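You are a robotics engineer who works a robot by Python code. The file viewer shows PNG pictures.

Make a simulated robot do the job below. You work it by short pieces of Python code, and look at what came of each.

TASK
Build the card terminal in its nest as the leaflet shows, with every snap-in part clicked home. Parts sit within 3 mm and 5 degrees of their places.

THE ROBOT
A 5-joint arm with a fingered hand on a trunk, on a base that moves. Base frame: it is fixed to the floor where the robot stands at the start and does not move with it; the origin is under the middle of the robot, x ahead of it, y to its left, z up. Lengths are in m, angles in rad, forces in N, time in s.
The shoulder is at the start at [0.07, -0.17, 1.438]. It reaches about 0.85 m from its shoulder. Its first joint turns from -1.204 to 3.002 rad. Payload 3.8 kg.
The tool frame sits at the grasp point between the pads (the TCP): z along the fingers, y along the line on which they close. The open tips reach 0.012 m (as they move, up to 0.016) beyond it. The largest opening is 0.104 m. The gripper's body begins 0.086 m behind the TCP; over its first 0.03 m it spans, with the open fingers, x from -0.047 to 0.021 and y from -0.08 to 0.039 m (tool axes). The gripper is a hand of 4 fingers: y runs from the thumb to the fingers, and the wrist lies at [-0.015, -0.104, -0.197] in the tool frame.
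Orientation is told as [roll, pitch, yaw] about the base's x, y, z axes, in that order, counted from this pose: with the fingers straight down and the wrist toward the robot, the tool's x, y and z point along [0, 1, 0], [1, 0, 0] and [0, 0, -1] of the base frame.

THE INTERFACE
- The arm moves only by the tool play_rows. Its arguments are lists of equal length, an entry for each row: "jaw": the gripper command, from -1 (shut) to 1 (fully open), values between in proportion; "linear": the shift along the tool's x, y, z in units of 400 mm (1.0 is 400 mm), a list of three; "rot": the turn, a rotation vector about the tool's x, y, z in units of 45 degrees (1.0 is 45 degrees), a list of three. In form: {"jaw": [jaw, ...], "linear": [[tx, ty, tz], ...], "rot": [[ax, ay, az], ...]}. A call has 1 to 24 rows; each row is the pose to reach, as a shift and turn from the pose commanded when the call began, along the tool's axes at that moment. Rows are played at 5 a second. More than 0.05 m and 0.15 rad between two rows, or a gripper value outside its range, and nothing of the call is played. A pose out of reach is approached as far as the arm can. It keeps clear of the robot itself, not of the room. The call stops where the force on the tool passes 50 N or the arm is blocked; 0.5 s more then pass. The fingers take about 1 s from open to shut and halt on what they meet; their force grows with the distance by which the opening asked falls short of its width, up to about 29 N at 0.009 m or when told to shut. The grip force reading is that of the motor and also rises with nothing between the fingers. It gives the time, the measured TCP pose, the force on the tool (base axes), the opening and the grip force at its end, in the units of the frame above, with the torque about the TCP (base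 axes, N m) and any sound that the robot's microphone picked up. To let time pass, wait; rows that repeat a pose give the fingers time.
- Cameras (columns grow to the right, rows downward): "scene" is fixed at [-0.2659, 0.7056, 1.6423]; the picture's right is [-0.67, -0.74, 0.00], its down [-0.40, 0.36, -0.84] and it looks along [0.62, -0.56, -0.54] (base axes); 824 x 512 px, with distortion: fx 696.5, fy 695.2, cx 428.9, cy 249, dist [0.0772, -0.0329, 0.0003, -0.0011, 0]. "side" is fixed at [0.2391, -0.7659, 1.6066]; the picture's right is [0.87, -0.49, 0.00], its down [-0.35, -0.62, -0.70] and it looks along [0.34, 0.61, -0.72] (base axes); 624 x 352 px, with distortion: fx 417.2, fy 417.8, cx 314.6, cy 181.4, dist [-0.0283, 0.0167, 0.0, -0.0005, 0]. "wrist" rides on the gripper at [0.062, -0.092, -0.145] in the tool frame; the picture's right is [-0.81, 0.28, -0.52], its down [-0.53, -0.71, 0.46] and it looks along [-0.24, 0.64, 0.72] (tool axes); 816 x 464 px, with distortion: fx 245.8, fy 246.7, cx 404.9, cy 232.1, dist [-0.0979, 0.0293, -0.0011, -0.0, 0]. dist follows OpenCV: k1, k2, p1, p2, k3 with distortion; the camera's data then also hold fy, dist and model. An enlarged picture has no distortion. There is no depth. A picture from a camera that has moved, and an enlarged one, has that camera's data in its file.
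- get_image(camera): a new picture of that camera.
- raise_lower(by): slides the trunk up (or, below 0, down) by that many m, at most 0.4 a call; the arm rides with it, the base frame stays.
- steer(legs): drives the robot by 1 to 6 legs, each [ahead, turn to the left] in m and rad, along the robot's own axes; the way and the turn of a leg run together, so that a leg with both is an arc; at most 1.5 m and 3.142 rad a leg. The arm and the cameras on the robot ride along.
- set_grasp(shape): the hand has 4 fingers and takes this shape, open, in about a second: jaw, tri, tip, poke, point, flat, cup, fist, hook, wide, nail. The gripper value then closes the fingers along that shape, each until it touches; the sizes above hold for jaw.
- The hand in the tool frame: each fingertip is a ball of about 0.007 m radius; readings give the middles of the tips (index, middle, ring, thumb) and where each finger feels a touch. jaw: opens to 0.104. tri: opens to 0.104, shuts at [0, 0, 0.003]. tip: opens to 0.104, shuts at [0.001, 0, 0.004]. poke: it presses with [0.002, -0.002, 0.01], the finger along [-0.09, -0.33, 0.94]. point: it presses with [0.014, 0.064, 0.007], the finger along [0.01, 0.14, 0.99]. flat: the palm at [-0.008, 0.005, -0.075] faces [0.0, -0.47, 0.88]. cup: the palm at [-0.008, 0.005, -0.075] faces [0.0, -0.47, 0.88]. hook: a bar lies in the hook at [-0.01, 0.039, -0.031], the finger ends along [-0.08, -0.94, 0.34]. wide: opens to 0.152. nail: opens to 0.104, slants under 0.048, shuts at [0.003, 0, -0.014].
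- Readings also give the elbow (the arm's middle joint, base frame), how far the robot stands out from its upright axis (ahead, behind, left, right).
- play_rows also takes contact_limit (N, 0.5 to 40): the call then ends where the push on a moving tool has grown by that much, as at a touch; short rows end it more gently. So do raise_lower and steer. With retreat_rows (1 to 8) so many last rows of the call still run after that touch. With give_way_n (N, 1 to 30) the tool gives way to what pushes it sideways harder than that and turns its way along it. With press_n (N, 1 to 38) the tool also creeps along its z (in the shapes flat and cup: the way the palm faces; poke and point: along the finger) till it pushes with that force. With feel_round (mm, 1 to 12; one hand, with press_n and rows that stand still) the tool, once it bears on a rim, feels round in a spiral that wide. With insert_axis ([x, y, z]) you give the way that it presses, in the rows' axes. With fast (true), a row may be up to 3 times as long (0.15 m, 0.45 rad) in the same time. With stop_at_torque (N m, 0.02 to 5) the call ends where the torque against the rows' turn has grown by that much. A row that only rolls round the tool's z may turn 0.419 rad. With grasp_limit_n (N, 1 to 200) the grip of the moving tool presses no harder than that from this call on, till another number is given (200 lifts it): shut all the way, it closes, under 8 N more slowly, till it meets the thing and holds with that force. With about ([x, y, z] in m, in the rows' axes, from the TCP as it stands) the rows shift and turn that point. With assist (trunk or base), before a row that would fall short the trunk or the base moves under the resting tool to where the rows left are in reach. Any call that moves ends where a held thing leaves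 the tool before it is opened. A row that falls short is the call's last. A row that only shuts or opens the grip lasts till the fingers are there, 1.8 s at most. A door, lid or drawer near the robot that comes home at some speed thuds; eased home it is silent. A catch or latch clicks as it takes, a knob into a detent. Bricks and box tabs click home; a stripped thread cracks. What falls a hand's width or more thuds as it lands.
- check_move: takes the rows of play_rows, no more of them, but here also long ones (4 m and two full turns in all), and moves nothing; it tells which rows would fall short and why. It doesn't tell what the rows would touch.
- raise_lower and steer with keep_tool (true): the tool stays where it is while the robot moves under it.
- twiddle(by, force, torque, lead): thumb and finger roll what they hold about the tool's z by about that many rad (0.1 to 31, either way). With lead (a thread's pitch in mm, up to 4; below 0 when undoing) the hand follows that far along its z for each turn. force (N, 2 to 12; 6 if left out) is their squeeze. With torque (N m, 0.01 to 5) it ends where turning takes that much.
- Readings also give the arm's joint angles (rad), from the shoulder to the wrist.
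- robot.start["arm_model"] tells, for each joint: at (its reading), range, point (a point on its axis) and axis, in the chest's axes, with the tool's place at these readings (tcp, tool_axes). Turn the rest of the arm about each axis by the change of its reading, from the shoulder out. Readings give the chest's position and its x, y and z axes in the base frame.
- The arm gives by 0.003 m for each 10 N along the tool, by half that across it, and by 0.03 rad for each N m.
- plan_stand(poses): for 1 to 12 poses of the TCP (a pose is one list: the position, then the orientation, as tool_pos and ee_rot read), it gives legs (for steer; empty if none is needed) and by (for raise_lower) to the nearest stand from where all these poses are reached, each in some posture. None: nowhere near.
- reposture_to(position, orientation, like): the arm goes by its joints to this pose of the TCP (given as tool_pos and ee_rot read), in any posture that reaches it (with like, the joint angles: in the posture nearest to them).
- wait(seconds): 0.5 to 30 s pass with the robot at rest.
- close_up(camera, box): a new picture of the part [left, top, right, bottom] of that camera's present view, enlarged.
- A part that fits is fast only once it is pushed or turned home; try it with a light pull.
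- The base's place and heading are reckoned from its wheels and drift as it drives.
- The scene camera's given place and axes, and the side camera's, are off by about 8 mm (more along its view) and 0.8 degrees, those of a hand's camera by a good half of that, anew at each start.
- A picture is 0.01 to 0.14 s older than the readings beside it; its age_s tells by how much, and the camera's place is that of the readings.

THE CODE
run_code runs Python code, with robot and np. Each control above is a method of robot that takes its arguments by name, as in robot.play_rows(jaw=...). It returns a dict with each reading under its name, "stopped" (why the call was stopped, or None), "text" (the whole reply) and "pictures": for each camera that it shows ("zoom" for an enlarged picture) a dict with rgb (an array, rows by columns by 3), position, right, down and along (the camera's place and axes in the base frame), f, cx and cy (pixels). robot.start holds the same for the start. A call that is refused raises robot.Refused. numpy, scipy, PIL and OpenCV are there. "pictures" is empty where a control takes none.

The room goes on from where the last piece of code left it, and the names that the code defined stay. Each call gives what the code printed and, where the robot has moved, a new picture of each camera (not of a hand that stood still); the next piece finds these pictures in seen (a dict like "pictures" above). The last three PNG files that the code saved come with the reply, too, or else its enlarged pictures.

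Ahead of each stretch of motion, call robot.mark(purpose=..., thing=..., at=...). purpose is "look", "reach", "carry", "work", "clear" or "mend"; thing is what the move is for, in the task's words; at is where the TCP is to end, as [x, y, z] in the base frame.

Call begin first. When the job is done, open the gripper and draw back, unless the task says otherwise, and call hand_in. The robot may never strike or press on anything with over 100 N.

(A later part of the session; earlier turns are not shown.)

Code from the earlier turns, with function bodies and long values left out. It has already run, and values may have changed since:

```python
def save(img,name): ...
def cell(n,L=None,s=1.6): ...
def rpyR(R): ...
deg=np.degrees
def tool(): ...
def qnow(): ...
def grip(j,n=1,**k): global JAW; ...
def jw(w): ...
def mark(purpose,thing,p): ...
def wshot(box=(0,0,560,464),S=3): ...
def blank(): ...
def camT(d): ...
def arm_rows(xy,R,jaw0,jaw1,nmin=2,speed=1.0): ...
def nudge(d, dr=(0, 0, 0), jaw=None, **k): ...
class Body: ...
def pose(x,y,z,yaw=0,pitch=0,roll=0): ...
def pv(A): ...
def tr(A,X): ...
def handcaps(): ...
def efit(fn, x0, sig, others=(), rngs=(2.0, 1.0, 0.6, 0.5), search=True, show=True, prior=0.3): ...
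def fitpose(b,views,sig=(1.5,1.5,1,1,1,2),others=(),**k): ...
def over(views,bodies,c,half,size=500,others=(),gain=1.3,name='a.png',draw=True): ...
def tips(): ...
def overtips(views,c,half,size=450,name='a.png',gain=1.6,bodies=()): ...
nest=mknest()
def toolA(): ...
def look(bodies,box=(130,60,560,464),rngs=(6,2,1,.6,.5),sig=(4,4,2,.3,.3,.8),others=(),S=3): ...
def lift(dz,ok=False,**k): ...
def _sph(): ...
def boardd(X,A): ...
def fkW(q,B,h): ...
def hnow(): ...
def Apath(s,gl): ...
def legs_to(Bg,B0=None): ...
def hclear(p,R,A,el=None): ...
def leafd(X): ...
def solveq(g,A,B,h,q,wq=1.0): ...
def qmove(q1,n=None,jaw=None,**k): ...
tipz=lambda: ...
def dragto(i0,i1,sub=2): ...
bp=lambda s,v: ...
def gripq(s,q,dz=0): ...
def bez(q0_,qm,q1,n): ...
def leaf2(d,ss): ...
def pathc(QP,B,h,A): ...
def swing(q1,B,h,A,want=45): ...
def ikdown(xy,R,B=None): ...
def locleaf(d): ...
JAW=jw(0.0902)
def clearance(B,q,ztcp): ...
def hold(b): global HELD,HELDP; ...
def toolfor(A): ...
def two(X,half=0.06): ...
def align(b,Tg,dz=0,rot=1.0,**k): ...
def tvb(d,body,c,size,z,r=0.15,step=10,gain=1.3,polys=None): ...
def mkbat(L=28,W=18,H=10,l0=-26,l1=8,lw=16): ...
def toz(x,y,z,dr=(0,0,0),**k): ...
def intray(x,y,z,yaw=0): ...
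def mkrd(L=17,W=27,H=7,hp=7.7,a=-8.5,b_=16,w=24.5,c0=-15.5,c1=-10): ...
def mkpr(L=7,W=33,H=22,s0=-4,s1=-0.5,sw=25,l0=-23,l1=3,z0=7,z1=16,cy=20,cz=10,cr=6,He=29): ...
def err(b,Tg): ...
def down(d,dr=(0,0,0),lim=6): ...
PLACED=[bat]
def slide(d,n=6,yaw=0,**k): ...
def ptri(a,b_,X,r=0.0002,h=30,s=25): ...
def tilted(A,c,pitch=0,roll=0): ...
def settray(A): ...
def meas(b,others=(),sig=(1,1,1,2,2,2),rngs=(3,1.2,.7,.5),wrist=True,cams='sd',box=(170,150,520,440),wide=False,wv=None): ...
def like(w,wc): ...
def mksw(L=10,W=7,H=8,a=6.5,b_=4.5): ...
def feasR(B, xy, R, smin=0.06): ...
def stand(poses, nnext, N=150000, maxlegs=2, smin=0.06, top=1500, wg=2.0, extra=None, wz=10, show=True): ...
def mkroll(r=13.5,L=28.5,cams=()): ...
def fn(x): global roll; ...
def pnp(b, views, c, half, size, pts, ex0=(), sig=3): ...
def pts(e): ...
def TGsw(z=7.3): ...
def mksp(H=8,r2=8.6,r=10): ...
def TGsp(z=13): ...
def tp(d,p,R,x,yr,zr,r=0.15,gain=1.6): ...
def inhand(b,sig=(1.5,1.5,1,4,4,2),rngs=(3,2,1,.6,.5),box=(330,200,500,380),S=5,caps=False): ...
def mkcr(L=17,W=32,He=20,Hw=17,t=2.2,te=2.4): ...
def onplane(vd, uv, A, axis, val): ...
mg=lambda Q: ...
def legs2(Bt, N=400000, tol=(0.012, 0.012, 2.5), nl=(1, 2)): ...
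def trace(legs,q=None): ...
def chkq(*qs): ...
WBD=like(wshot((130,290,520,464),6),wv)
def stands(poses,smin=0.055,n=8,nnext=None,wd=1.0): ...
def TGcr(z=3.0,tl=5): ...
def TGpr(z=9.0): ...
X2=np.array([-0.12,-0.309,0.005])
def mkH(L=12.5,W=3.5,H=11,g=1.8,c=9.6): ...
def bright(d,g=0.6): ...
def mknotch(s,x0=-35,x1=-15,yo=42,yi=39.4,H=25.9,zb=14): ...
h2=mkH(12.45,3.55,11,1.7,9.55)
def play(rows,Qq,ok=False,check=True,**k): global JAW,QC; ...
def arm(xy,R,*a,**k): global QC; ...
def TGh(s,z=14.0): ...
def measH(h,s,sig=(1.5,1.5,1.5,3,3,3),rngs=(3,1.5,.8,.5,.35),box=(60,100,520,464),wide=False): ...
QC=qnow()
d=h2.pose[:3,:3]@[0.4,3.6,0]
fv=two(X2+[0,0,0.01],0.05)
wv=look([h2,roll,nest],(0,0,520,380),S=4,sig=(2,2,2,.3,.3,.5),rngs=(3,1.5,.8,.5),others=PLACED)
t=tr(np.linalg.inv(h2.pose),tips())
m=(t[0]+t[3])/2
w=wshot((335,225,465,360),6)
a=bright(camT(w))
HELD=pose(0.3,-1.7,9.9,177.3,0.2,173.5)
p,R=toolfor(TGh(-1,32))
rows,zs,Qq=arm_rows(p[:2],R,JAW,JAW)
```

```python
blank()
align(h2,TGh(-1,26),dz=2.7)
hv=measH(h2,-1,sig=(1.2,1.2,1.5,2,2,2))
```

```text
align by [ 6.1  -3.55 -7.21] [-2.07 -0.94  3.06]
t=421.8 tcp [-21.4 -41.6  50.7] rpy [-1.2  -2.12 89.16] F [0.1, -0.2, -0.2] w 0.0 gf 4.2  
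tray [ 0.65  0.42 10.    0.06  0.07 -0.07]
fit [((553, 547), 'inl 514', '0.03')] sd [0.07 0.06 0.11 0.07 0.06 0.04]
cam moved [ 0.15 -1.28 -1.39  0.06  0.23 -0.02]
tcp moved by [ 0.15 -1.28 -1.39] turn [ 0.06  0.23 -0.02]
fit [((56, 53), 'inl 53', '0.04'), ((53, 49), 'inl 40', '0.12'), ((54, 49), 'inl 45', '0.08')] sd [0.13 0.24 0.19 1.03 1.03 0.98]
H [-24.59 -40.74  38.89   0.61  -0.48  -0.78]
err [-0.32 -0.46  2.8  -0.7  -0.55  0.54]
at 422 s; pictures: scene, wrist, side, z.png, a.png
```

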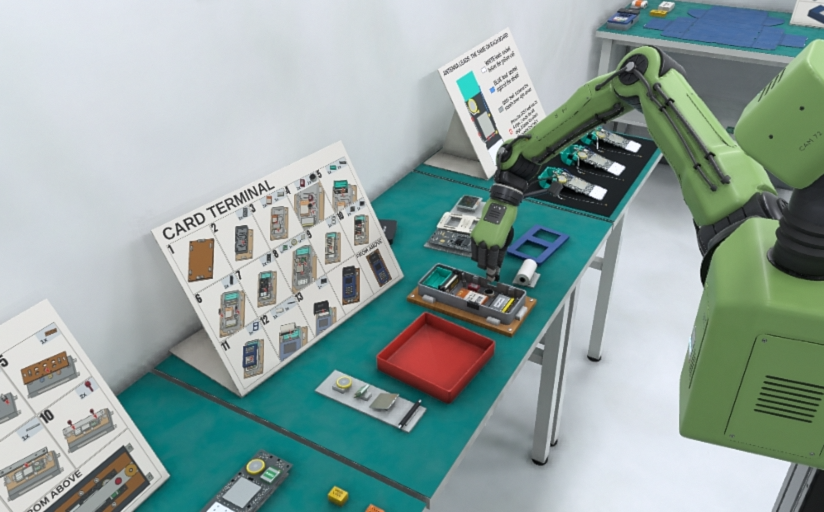

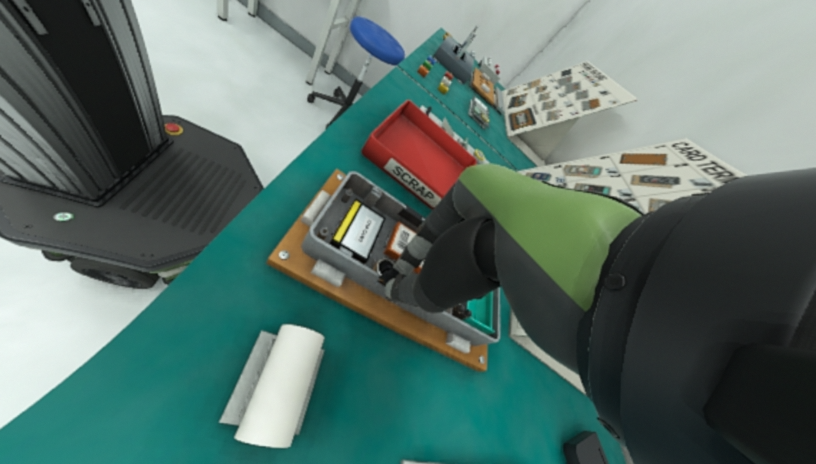

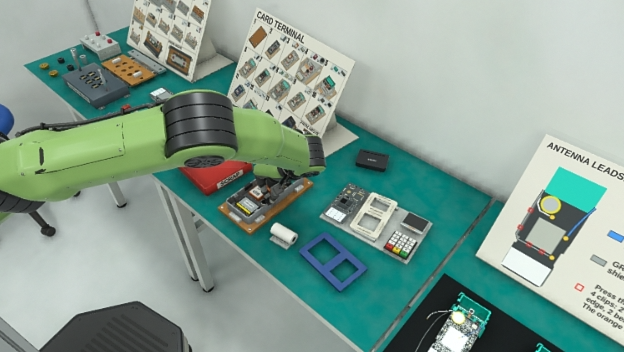

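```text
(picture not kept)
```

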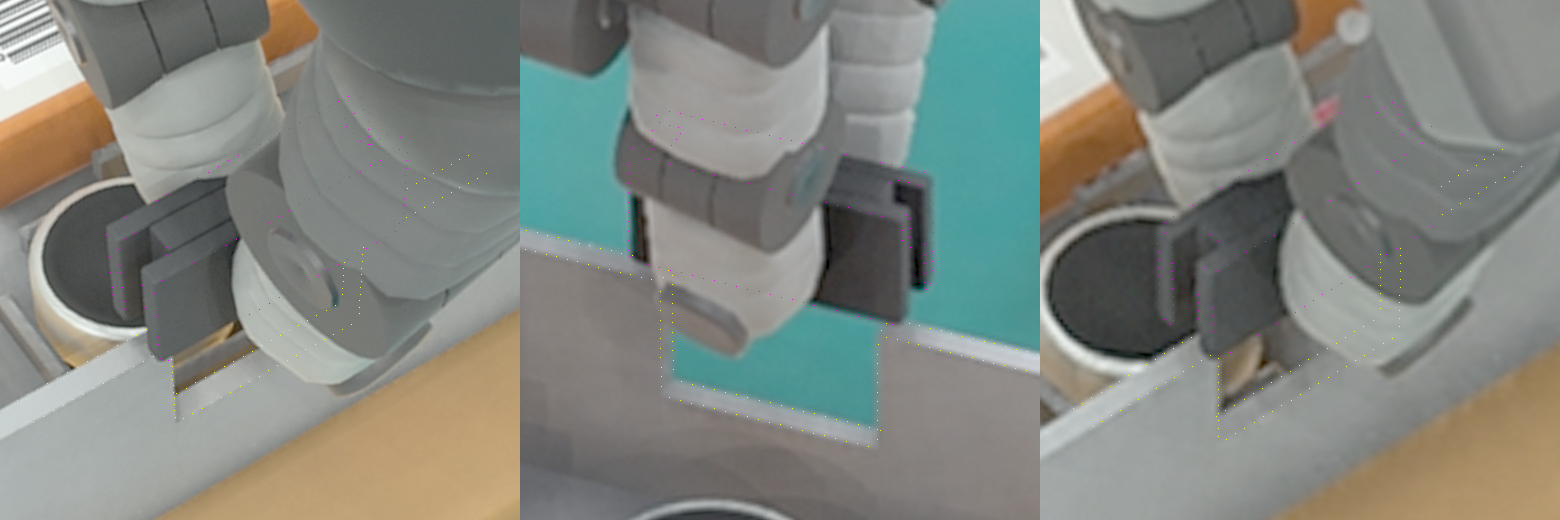

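```python
blank()
lift(-0.0135,ok=True,contact_limit=2)
hv=measH(h2,-1,sig=(1.2,1.2,2.5,3,5,2),rngs=(4,2,1,.5,.35))
```

```text
t=422.8 tcp [-22.3 -41.8  46.3] rpy [-1.15 -2.06 89.02] F [-0.1, 0.8, 0.0] w 0.0 gf 5.0 the force on the tool changed by as much as was asked; the commanded pose is now the measured one 
tray [ 0.57  0.    9.99  0.21  0.07 -0.07]
fit [((542, 540), 'inl 507', '0.03')] sd [0.06 0.06 0.11 0.07 0.06 0.04]
cam moved [-0.2   0.24 -0.34  0.13  0.21 -0.02]
tcp moved by [-0.2   0.24 -0.34] turn [ 0.13  0.21 -0.02]
fit [((53, 50), 'inl 49', '0.04'), ((51, 45), 'inl 37', '0.10'), ((52, 50), 'inl 43', '0.07')] sd [0.13 0.28 0.21 1.09 1.08 1.13]
H [-24.61 -41.19  36.03   0.12  -0.6   -0.03]
err [-0.36 -0.43 -0.03  0.03 -0.67 -0.1 ]
at 423 s; pictures: scene, wrist, side, z.png, a.png
```

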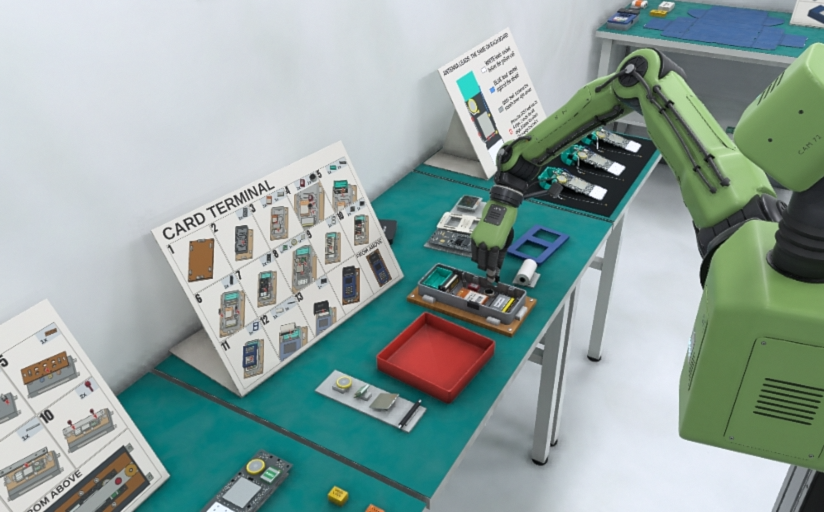

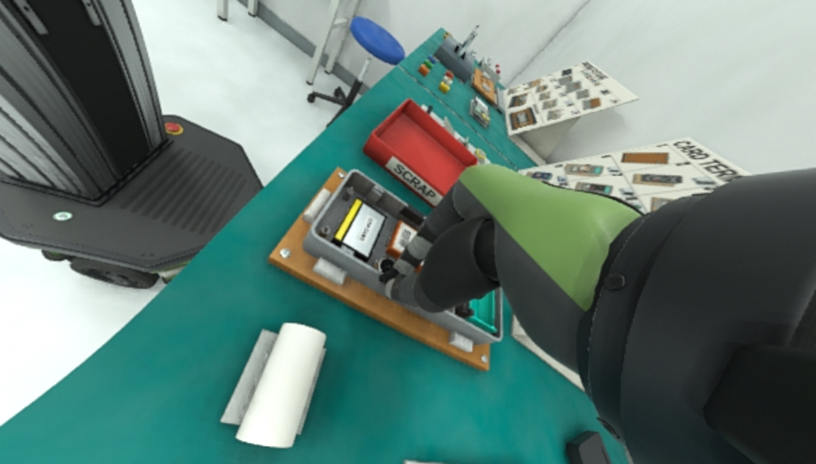

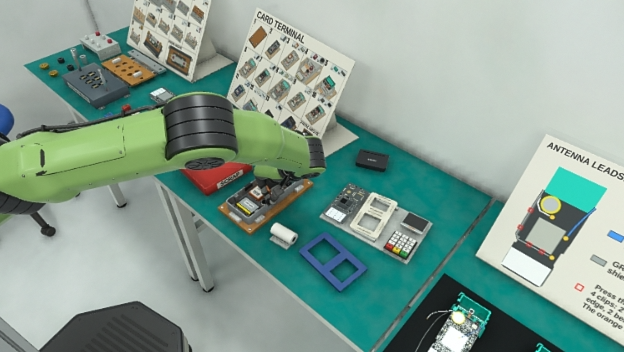

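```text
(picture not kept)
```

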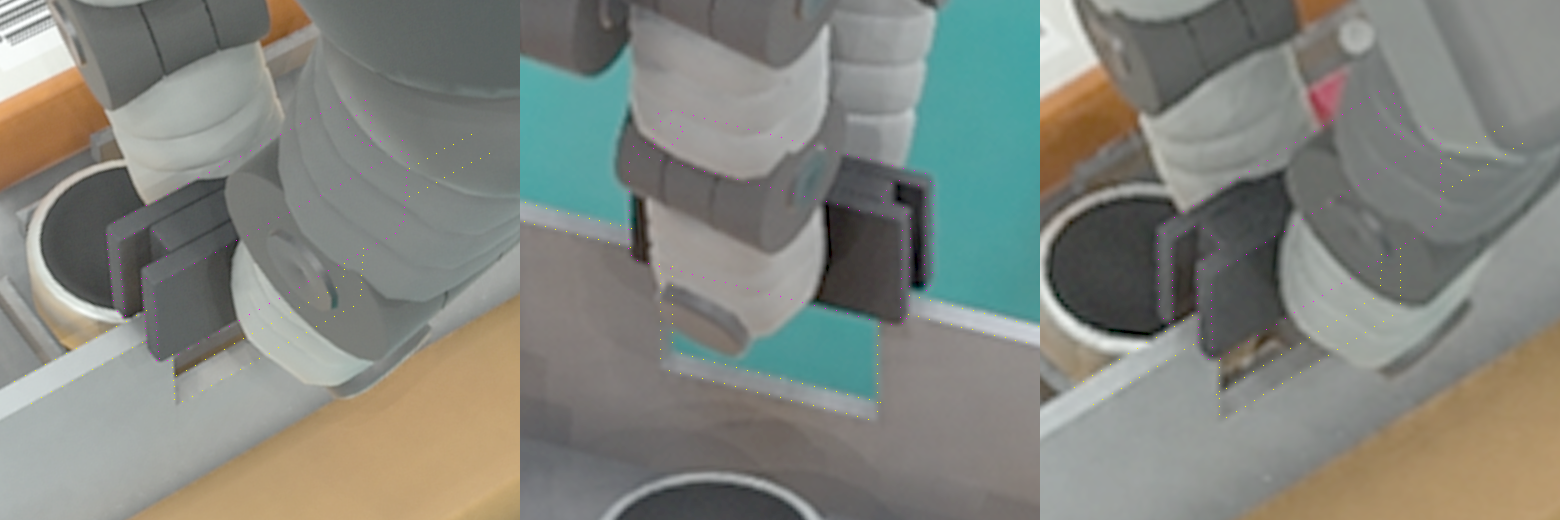

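```python
blank()
nudge([0.3,0.5,0.8])
hv=measH(h2,-1,sig=(1,1,1,2,2,2))
```

```text
t=423.3 tcp [-22.6 -41.   46.3] rpy [-0.8  -2.23 89.06] F [-0.5, 1.2, 0.4] w 0.0 gf 5.5  
tray [ 0.61  0.02 10.    0.22  0.07 -0.06]
fit [((546, 541), 'inl 511', '0.03')] sd [0.06 0.06 0.11 0.07 0.06 0.04]
cam moved [-0.03  0.04 -0.07  0.13  0.21  0.  ]
tcp moved by [-0.03  0.04 -0.07] turn [0.13 0.21 0.  ]
fit [((53, 51), 'inl 50', '0.04'), ((51, 45), 'inl 37', '0.08'), ((53, 50), 'inl 45', '0.06')] sd [0.13 0.26 0.2  1.02 1.05 1.09]
H [-24.89 -40.63  36.37   0.22  -0.46  -0.18]
err [-0.69  0.11  0.3  -0.12 -0.53  0.  ]
at 423 s; pictures: scene, wrist, side, z.png, a.png
```

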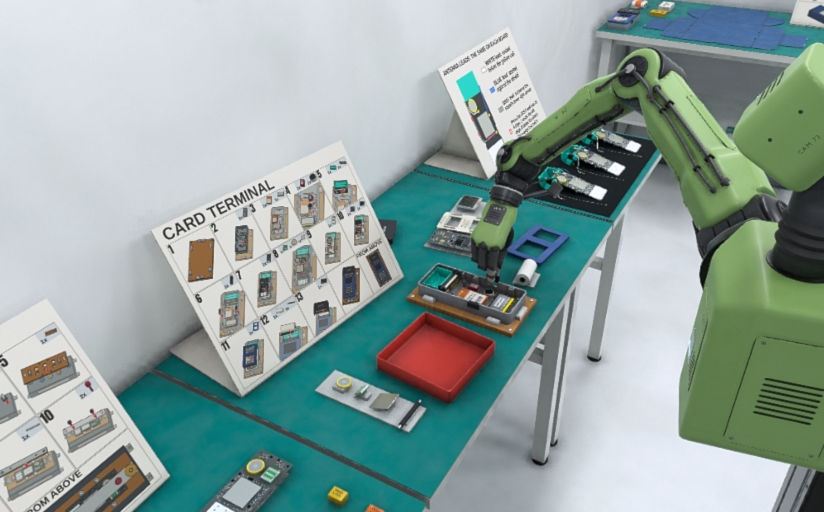

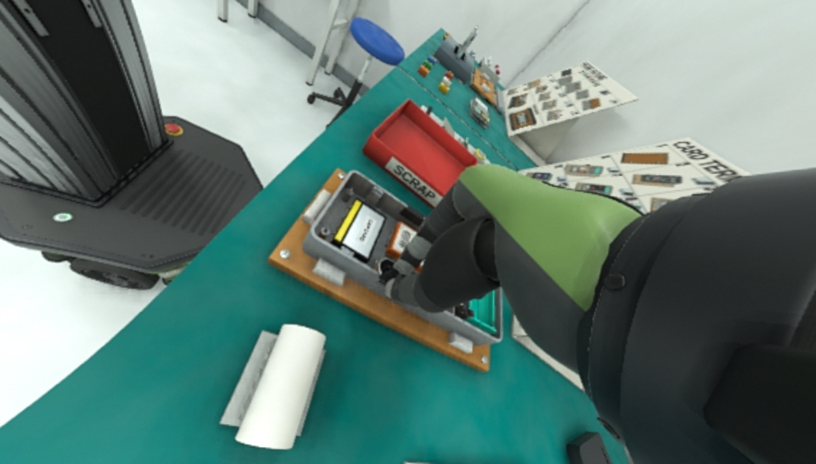

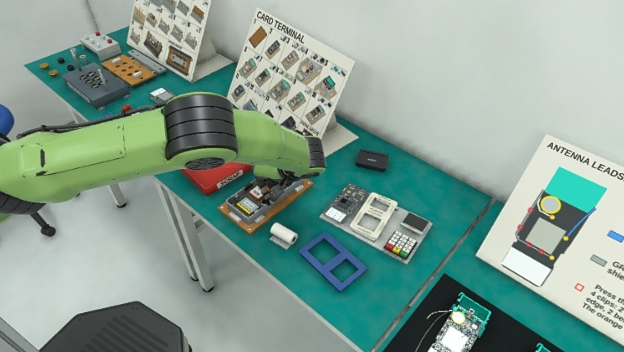

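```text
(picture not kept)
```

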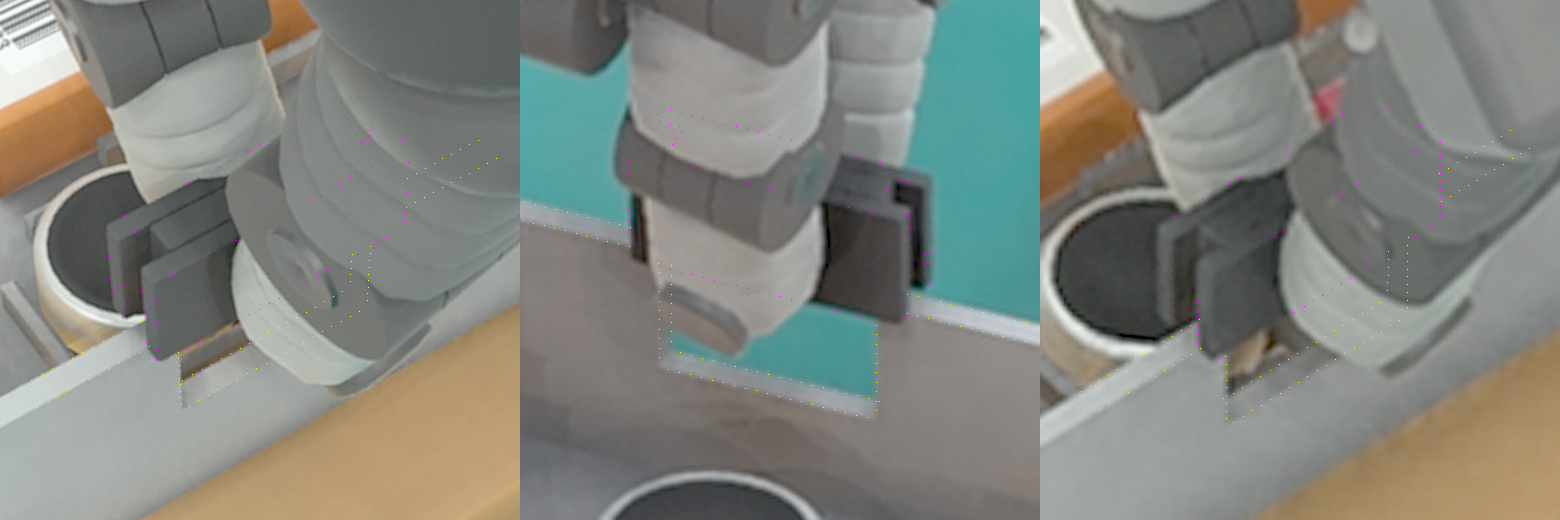

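```python
blank()
nudge([0.8,0,0.3])
hv=measH(h2,-1,sig=(1,1,1,2,2,2));e=err(h2,TGh(-1,26))
if abs(e[0])<0.48 and abs(e[1])<0.33:
    lift(-0.0105,ok=True,contact_limit=2)
    hv=measH(h2,-1,sig=(1.2,1.2,2.5,3,5,2),rngs=(4,2,1,.5,.35))
```

```text
t=424.6 tcp [-21.9 -41.2  47.7] rpy [-0.92 -2.01 89.01] F [-0.6, -0.1, 0.0] w 0.0 gf 4.5  
tray [ 0.61  0.02 10.    0.22  0.07 -0.06]
fit [((529, 524), 'inl 498', '0.03')] sd [0.07 0.06 0.11 0.07 0.06 0.04]
cam moved [-1.04  0.32 -0.08  0.14  0.23  0.11]
tcp moved by [-1.04  0.32 -0.08] turn [0.14 0.23 0.11]
fit [((49, 48), 'inl 47', '0.03'), ((51, 43), 'inl 38', '0.11'), ((52, 49), 'inl 44', '0.08')] sd [0.13 0.28 0.2  1.06 1.04 1.14]
H [-23.61 -40.92  37.08   0.16  -0.51  -0.38]
err [ 0.59 -0.17  1.01 -0.32 -0.58 -0.06]
at 425 s; pictures: scene, wrist, side, z.png, a.png
```

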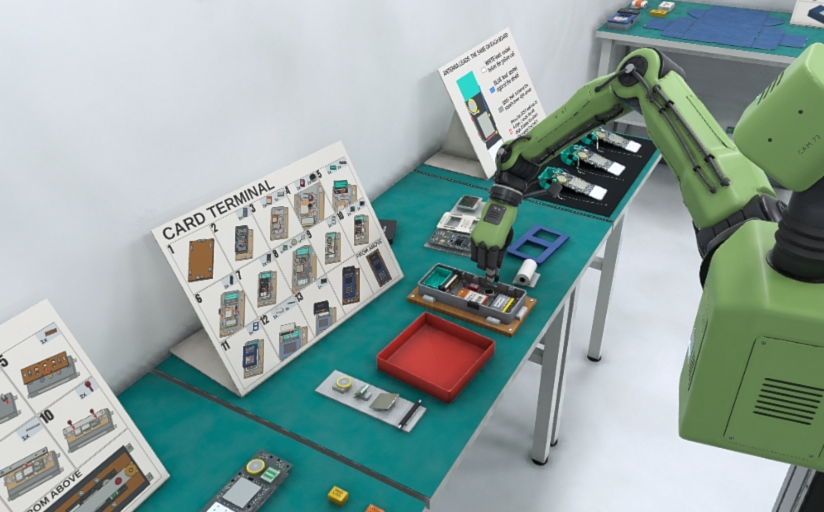

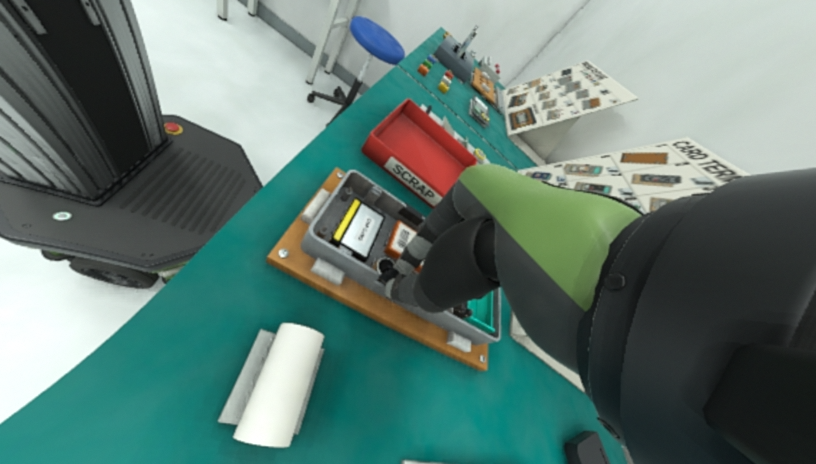

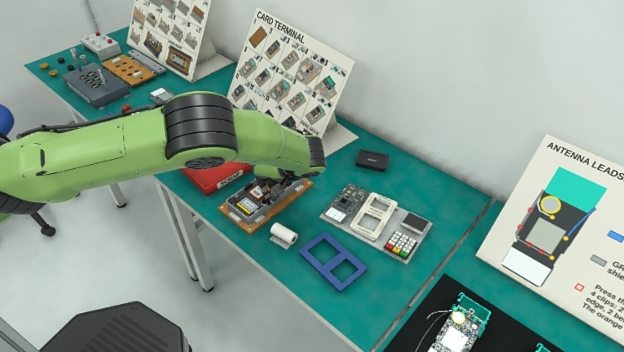

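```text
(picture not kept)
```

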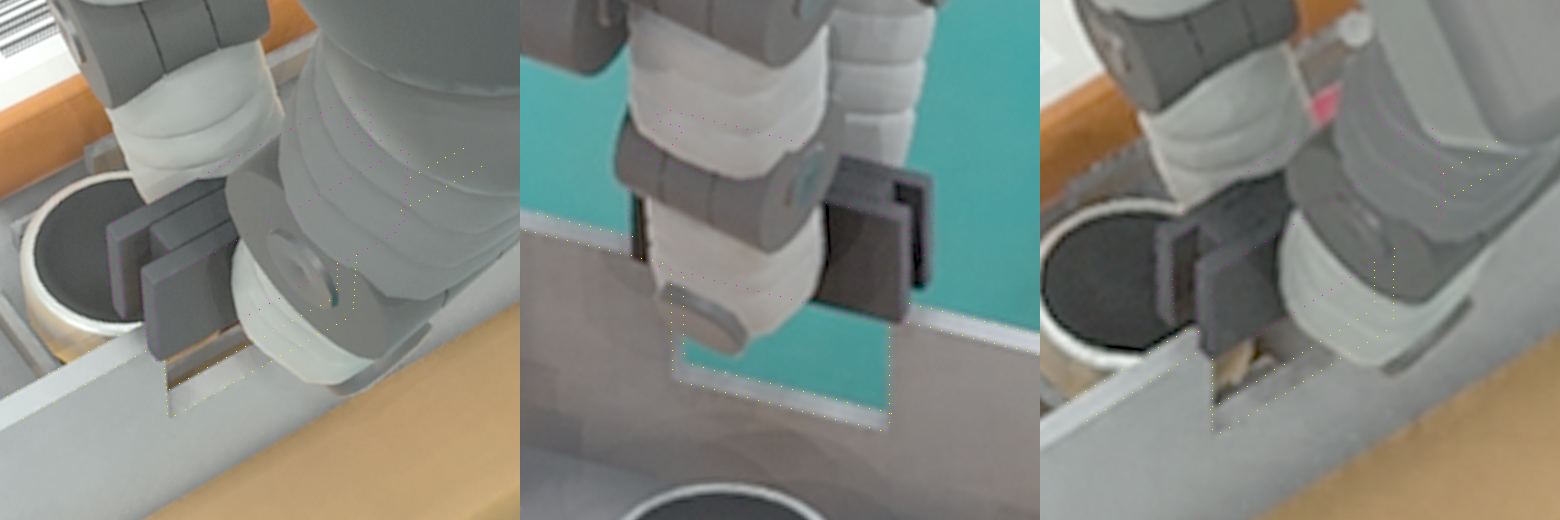

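```python
blank()
lift(-0.0115,ok=True,contact_limit=2.5)
hv=measH(h2,-1,sig=(1.2,1.2,2.5,3,5,2),rngs=(4,2,1,.5,.35))
```

```text
t=426.1 tcp [-23.1 -42.3  35.3] rpy [-0.92 -2.01 89.12] F [0.4, -0.4, -0.4] w 0.0 gf 4.6  
tray [ 0.6  -0.1  10.    0.27  0.07 -0.06]
fit [((509, 502), 'inl 481', '0.03')] sd [0.06 0.07 0.11 0.07 0.06 0.04]
cam moved [ 1.33 -0.7   0.75  0.07  0.24 -0.11]
tcp moved by [ 1.33 -0.7   0.75] turn [ 0.07  0.24 -0.11]
fit [((42, 39), 'inl 37', '0.03'), ((35, 28), 'inl 23', '0.06'), ((41, 37), 'inl 30', '0.06')] sd [0.17 0.32 0.23 1.03 1.21 1.34]
H [-24.03 -40.94  25.46  -0.08  -0.63   0.12]
err [  0.14  -0.05 -10.61   0.17  -0.7   -0.34]
at 426 s; pictures: scene, wrist, side, z.png, a.png
```

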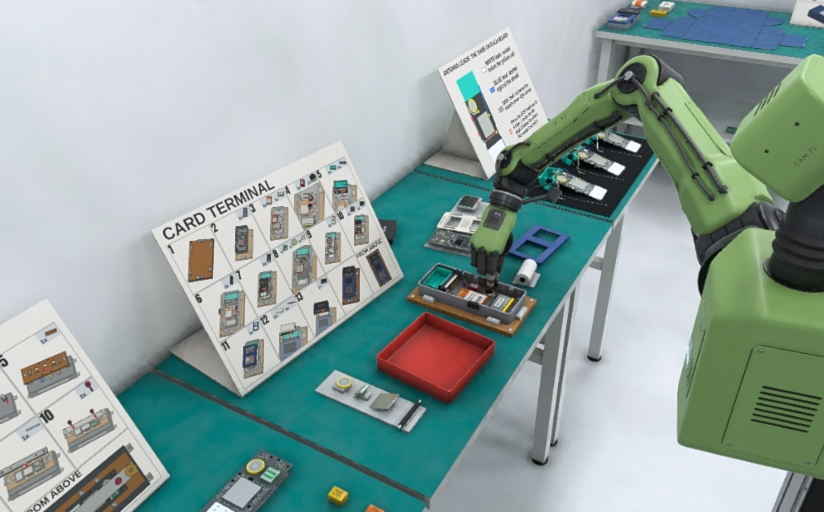

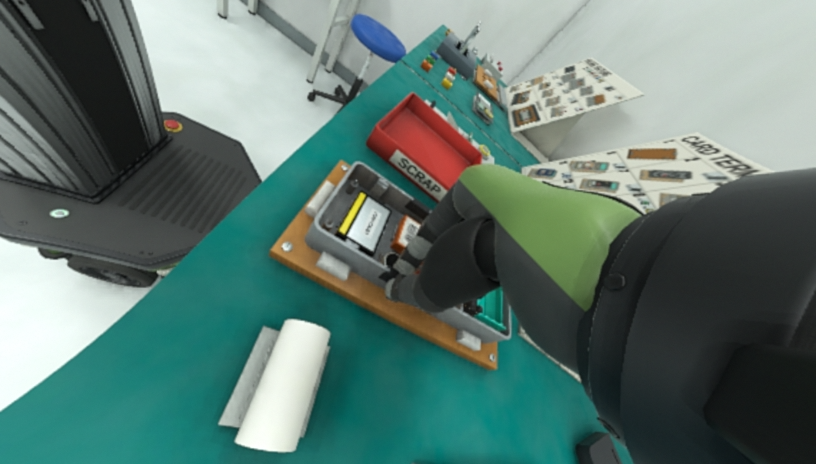

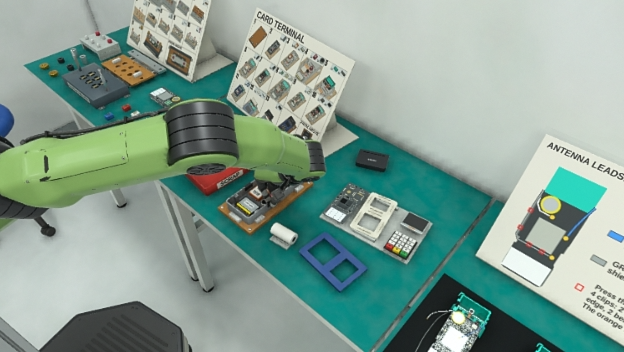

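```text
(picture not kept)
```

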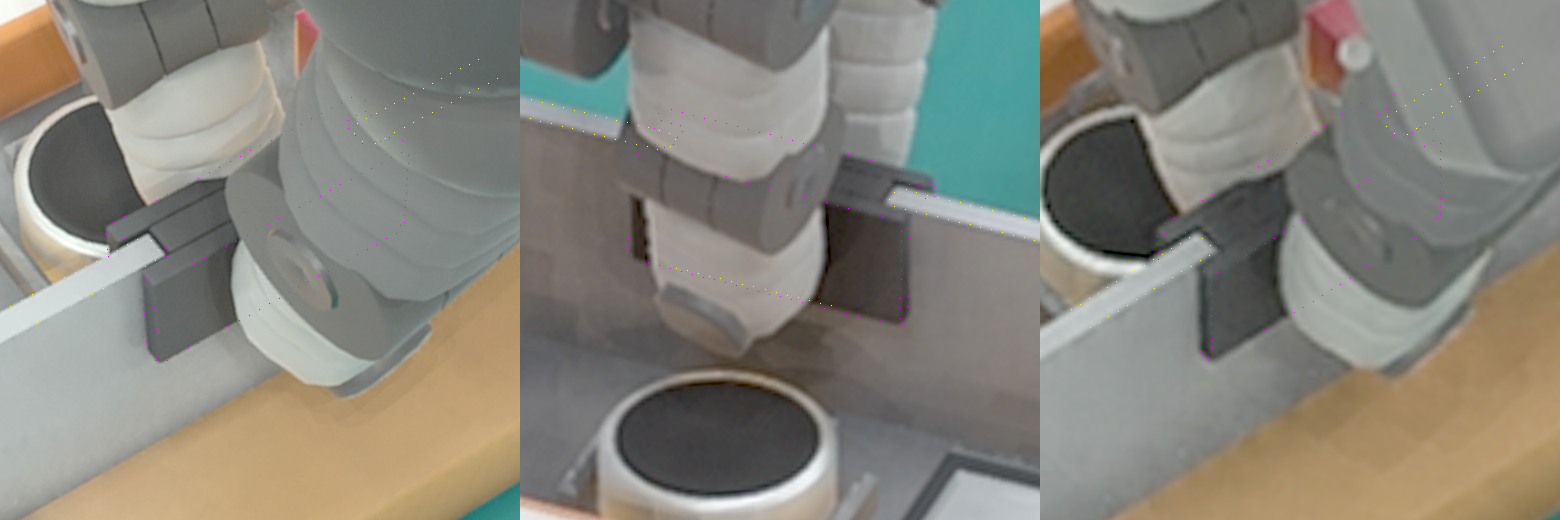

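```python
blank()
lift(-0.003,ok=True,contact_limit=4)
mark('clear','second black side piece',tool()[0]+[0,0,0.03])
grip(jw(0.012),1);hold(None);HOLDING=False
lift(0.030)
h2.pose=TGh(-1,14.4)
hv=measH(h2,-1,sig=(.5,.5,1,2,2,1),rngs=(2,1,.5,.35));PLACED.append(h2)
save(cell(7),'b.png')
```

```text
t=427.1 tcp [-20.2 -42.7  35.2] rpy [-0.97 -2.18 89.02] F [-1.0, -0.7, 2.3] w 0.0 gf 5.3 the force on the tool changed by as much as was asked; the commanded pose is now the measured one 
t=428.6 tcp [-20.2 -42.8  34.7] rpy [-0.97 -2.18 89.02] F [-0.2, 0.0, 1.1] w 0.0128 gf 0.1  {'mean force': [0.02, -0.07, 0.52]}
t=429.7 tcp [-22.5 -43.6  64.2] rpy [-0.86 -2.18 89.02] F [-0.4, 0.3, -0.5] w 0.0127 gf 0.1  
tray [ 0.6  -0.11 10.    0.27  0.07 -0.06]
fit [((526, 521), 'inl 491', '0.03')] sd [0.08 0.06 0.12 0.07 0.06 0.04]
cam moved [-1.49  0.88  0.59  0.12  0.23  0.05]
tcp moved by [-1.49  0.88  0.59] turn [0.12 0.23 0.05]
fit [((51, 51), 'inl 49', '0.02'), ((87, 86), 'inl 74', '0.08'), ((65, 61), 'inl 55', '0.05')] sd [0.09 0.1  0.07 0.64 0.49 0.42]
H [-23.86 -41.14  24.59   0.33  -0.     0.64]
err [  0.32  -0.24 -11.47   0.7   -0.07   0.06]
at 430 s; pictures: scene, wrist, side, z.png, a.png, b.png
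```

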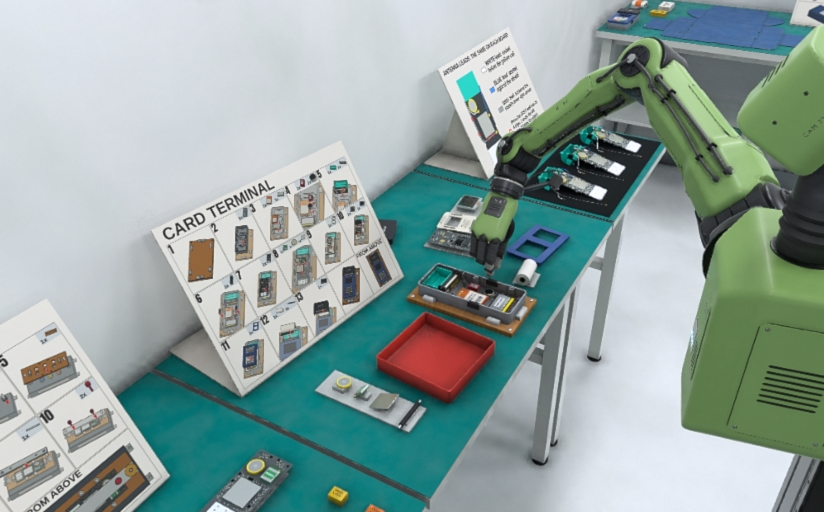

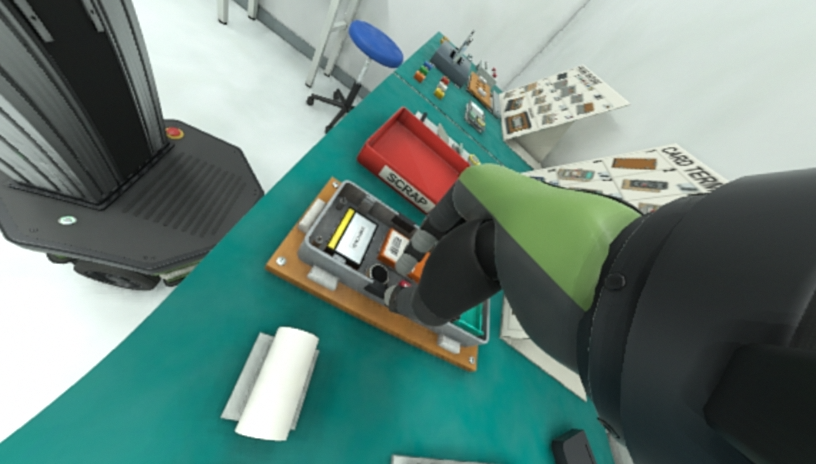

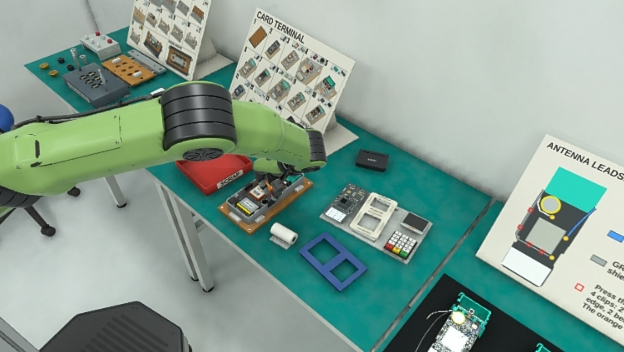

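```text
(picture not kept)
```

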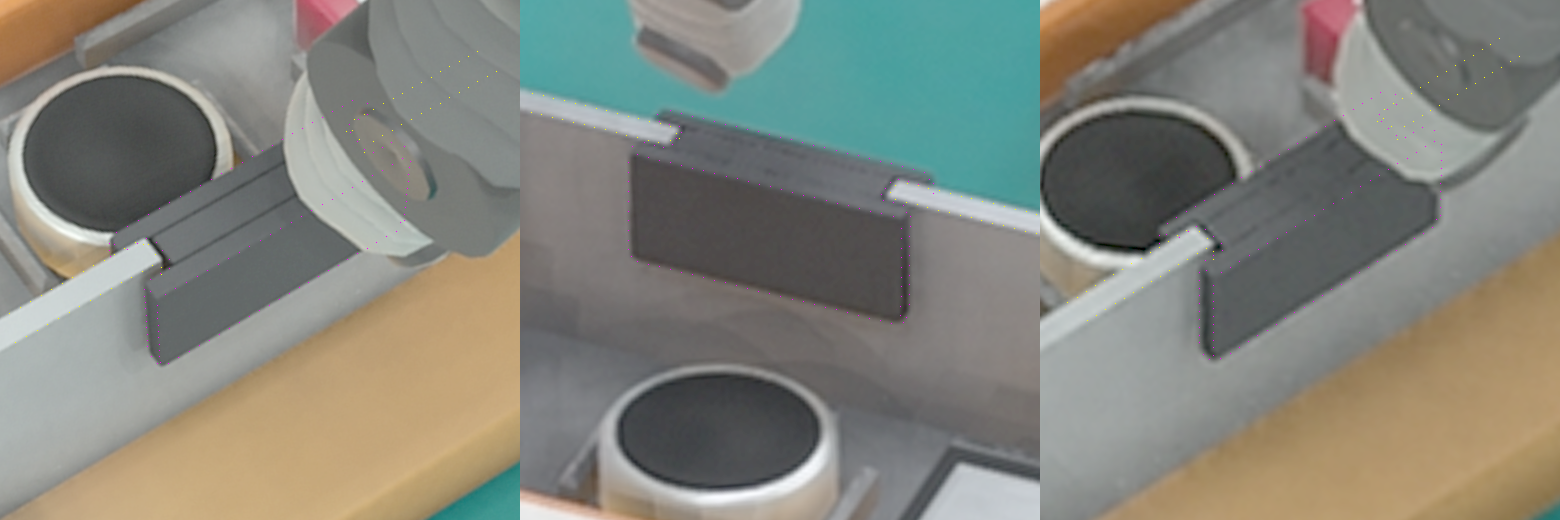

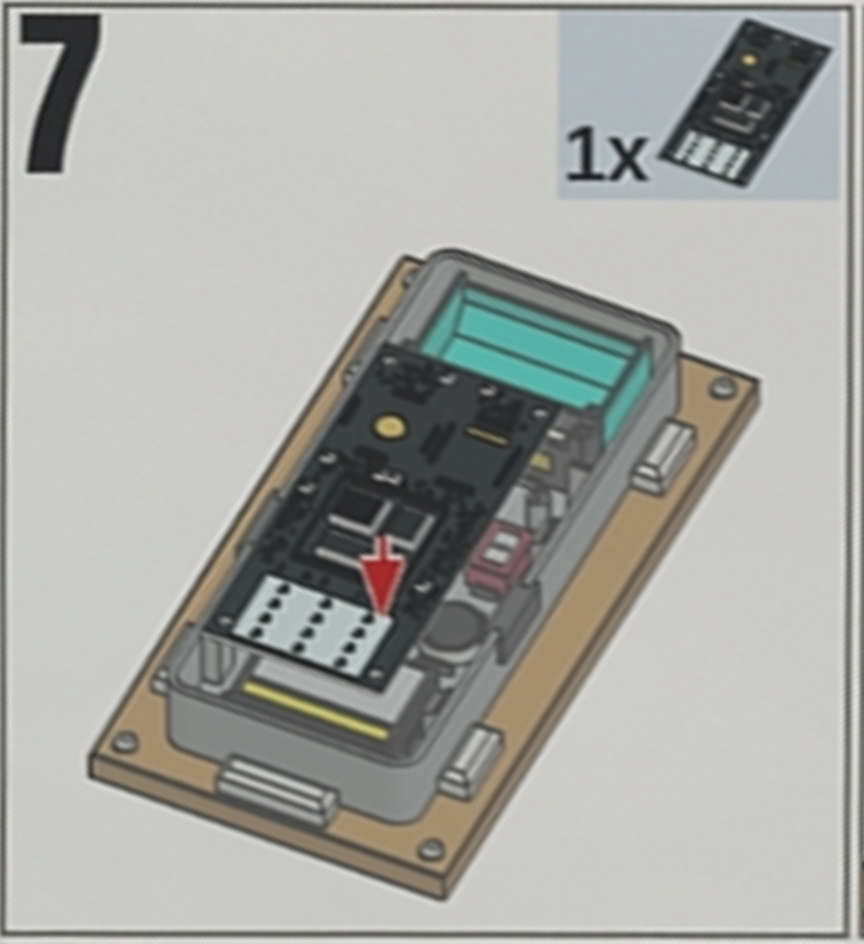

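```python
blank()
Xb=np.array([0.107,-0.168,0.013]);VBD=two(Xb,0.085)
for P_ in([107,-168,13],[60,-175,13],[150,-150,13]): print(ptri(WBD,VBD[1],P_),ptri(WBD,VBD[0],P_))
tmp=Body('t');tmp.pose=pose(107,-168,0,7)
save(np.hstack([tvb(d,tmp,(0,0),(150,80),13.0,0.14,gain=1.5) for d in (WBD,VBD[1],VBD[0])]),'a.png')
over([VBD[1],VBD[0]],[],[115,-185,8],75,size=800,gain=1.5,name='b.png')
```

```text
(array([ 106.82, -167.89,   13.48]), 0.15, 0.91) (array([ 106.53, -168.1 ,   14.54]), 0.25, 0.68)
(array([  60.  , -174.9 ,   13.75]), 0.1, 0.98) (array([  61.2 , -174.4 ,   13.45]), 1.3, 0.11)
(array([ 149.83, -149.91,   13.13]), 0.16, 1.0) (array([ 149.74, -150.07,   13.48]), 0.08, 0.99)
at 430 s; pictures: z.png, a.png, b.png
```

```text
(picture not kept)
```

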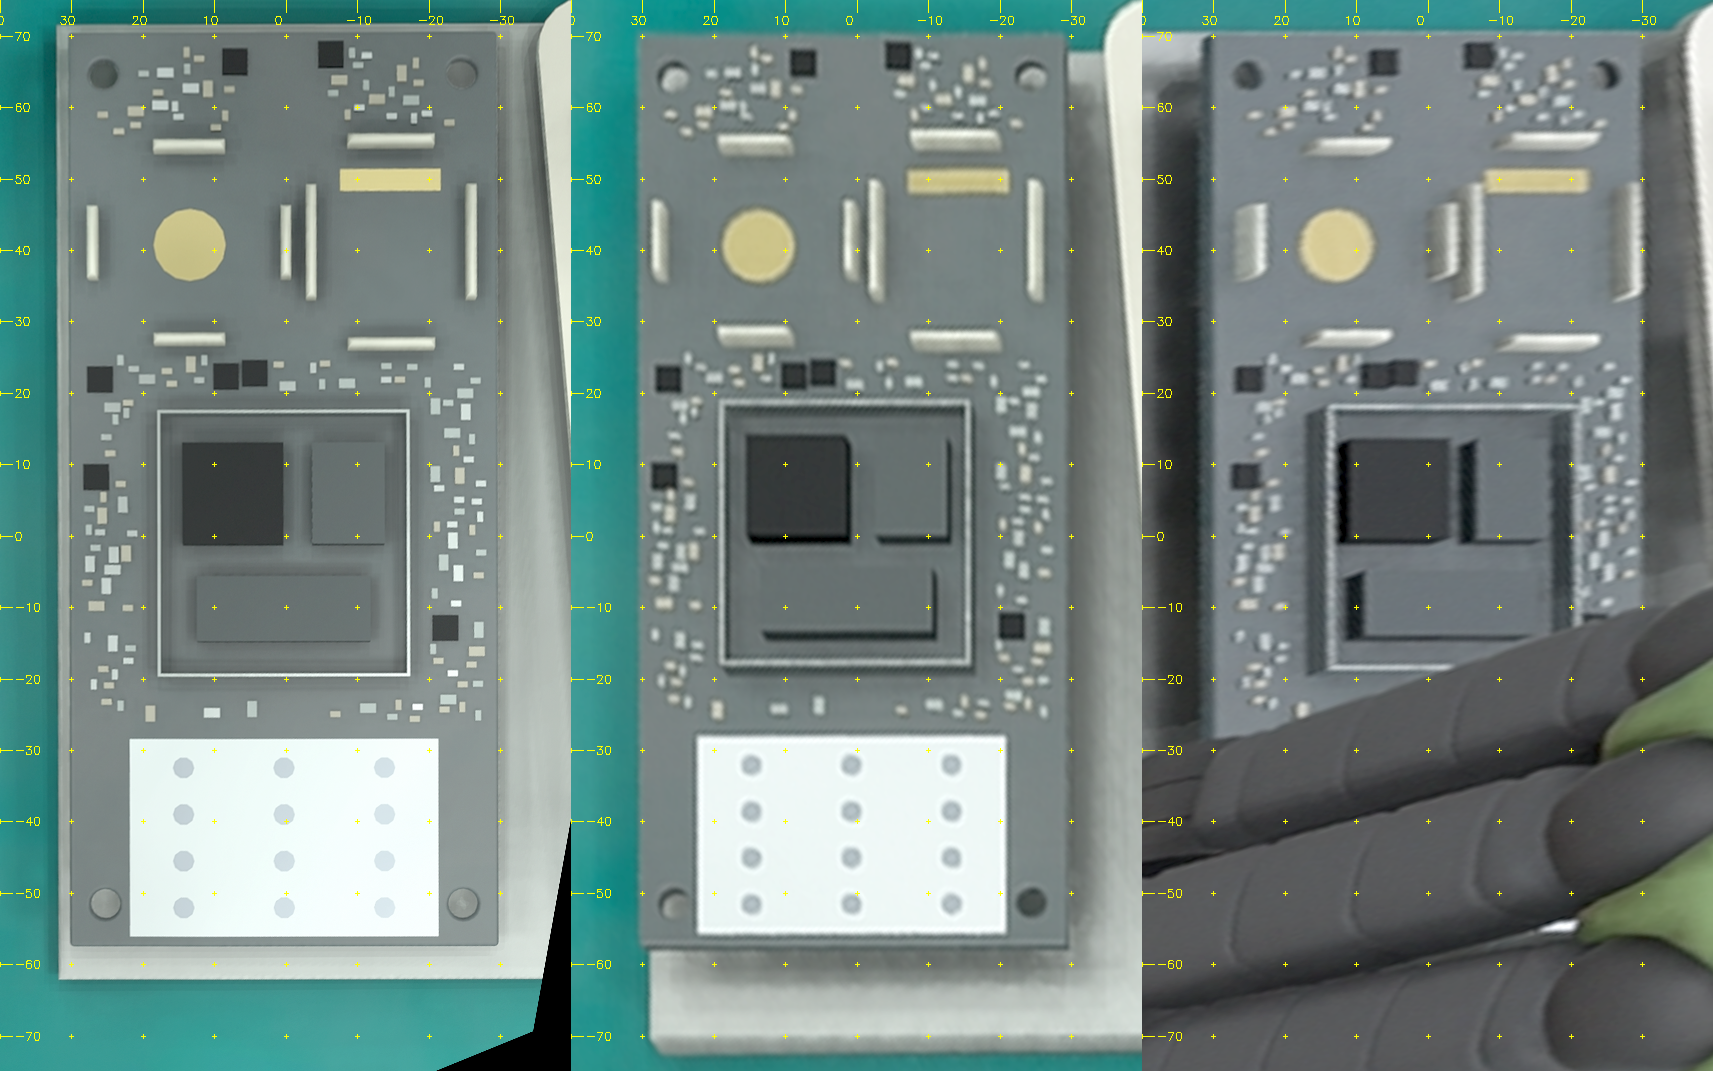

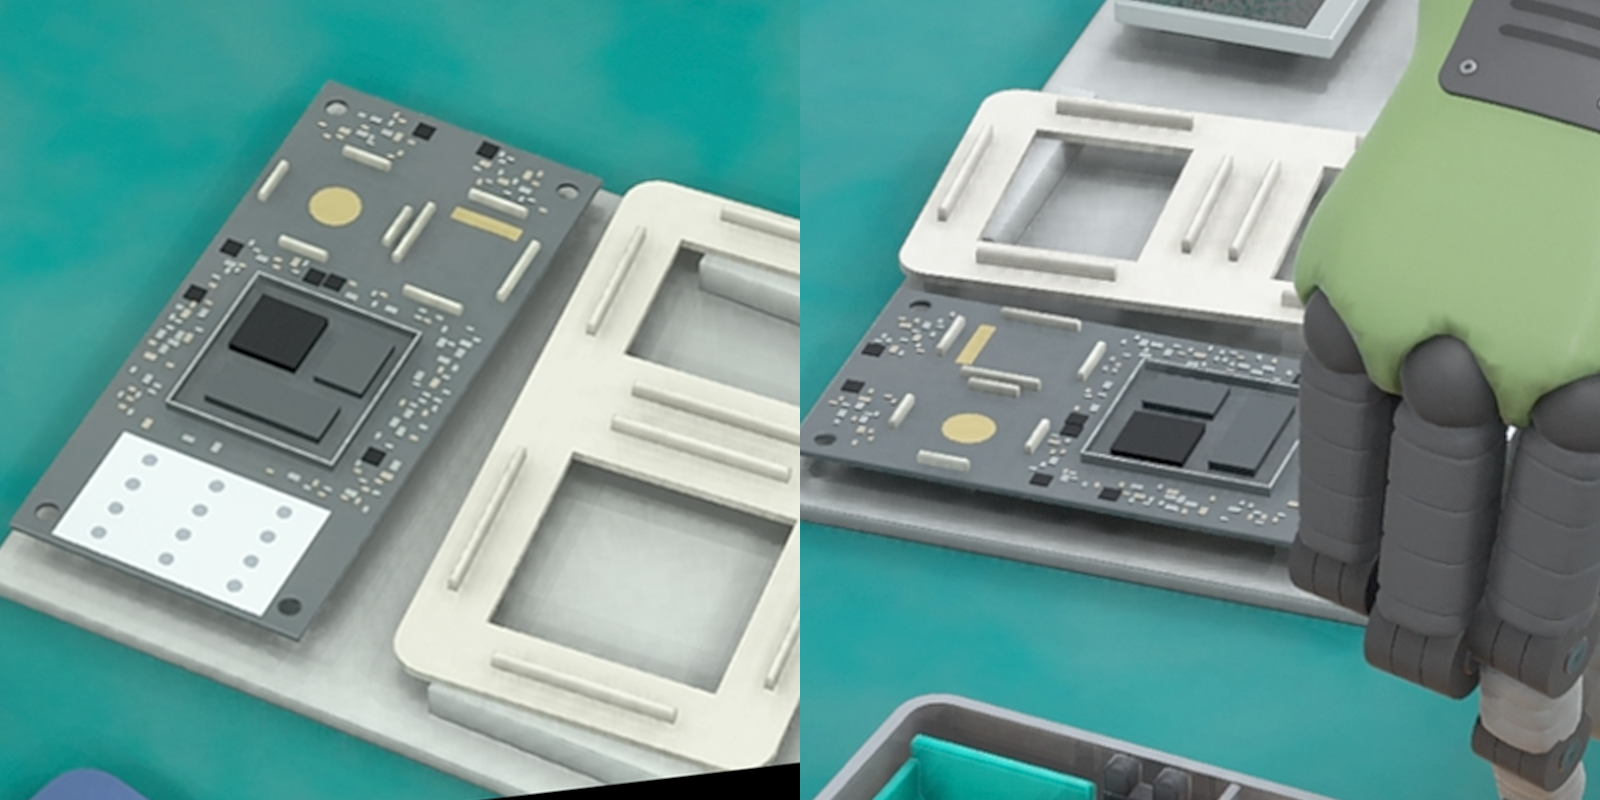

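```python
blank()
def mkbd(L=64,W=30,f0=-26.3,f1=10.9,fw=17.6,fh=2.2,p0=-62.9,p1=-35.2,pw=21.6,cx=34,cy=13.3,g0=41.6,g1=44.6,gy0=-21.8,gy1=-7.8,hr=2.1,T=1.6):
    b=Body('board');b.rect(-L,L,-W,W,T,1);b.occ(-L,L,-W,W,0,T)
    b.rect(f0,f1,-fw,fw,T+fh,.5);b.rect(f0+.6,f1-.6,-fw+.6,fw-.6,T+fh,.5)
    b.rect(p0,p1,-pw,pw,T+.1,.5);b.circ(cx,cy,5,T+.05,20);b.rect(g0,g1,gy0,gy1,T+.05,.3)
    for sx in(1,-1):
        for sy in(1,-1): b.circ(sx*58,sy*25,hr,T,10)
    return b
VB=[bright(WBD,.7),bright(VBD[1],.7),bright(VBD[0],.7)]
c0=tr(tmp.pose,np.array([[6.8,0.3,0]]))[0]
def fn(x):
    global bd
    bd=mkbd(*x[6:]);bd.pose=pose(*x[:6]);return [bd],VB
x0=[c0[0],c0[1],11.8,7,0,0,64,30,-26.3,10.9,17.6,2.2,-62.9,-35.2,21.6,34,13.3,41.6,44.6,-21.8,-7.8,2.1]
x=efit(fn,x0,[.5,.5,.5,.3,.2,.2]+[.3]*16,rngs=(1,.6,.4,.35),search=False);print(x.round(2));XBD=x
over(VB[:2],[bd],bd.pose[:3,3],70,size=800,gain=1.5)
save(np.hstack([tvb(WBD,bd,(34,0),(40,64),4.0,0.08,gain=1.5),tvb(VBD[1],bd,(34,0),(40,64),4.0,0.08,gain=1.5)]),'b.png')
```

```text
fit [((516, 515), 'inl 513', '0.05'), ((516, 512), 'inl 391', '0.15'), ((356, 323), 'inl 220', '0.14')] sd [0.04 0.02 0.05 0.04 0.06 0.1  0.05 0.04 0.08 0.09 0.04 0.08 0.06 0.07 0.05 0.12 0.12 0.13 0.12 0.27 0.25 0.05]
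[ 113.47 -166.78   11.68    7.11    0.1    -0.04   63.94   29.98  -26.12   11.1    17.54    2.12  -62.58  -34.95   21.58   34.09   13.03   41.44   44.61  -21.87   -7.97
    2.01]
at 430 s; pictures: z.png, a.png, b.png
```

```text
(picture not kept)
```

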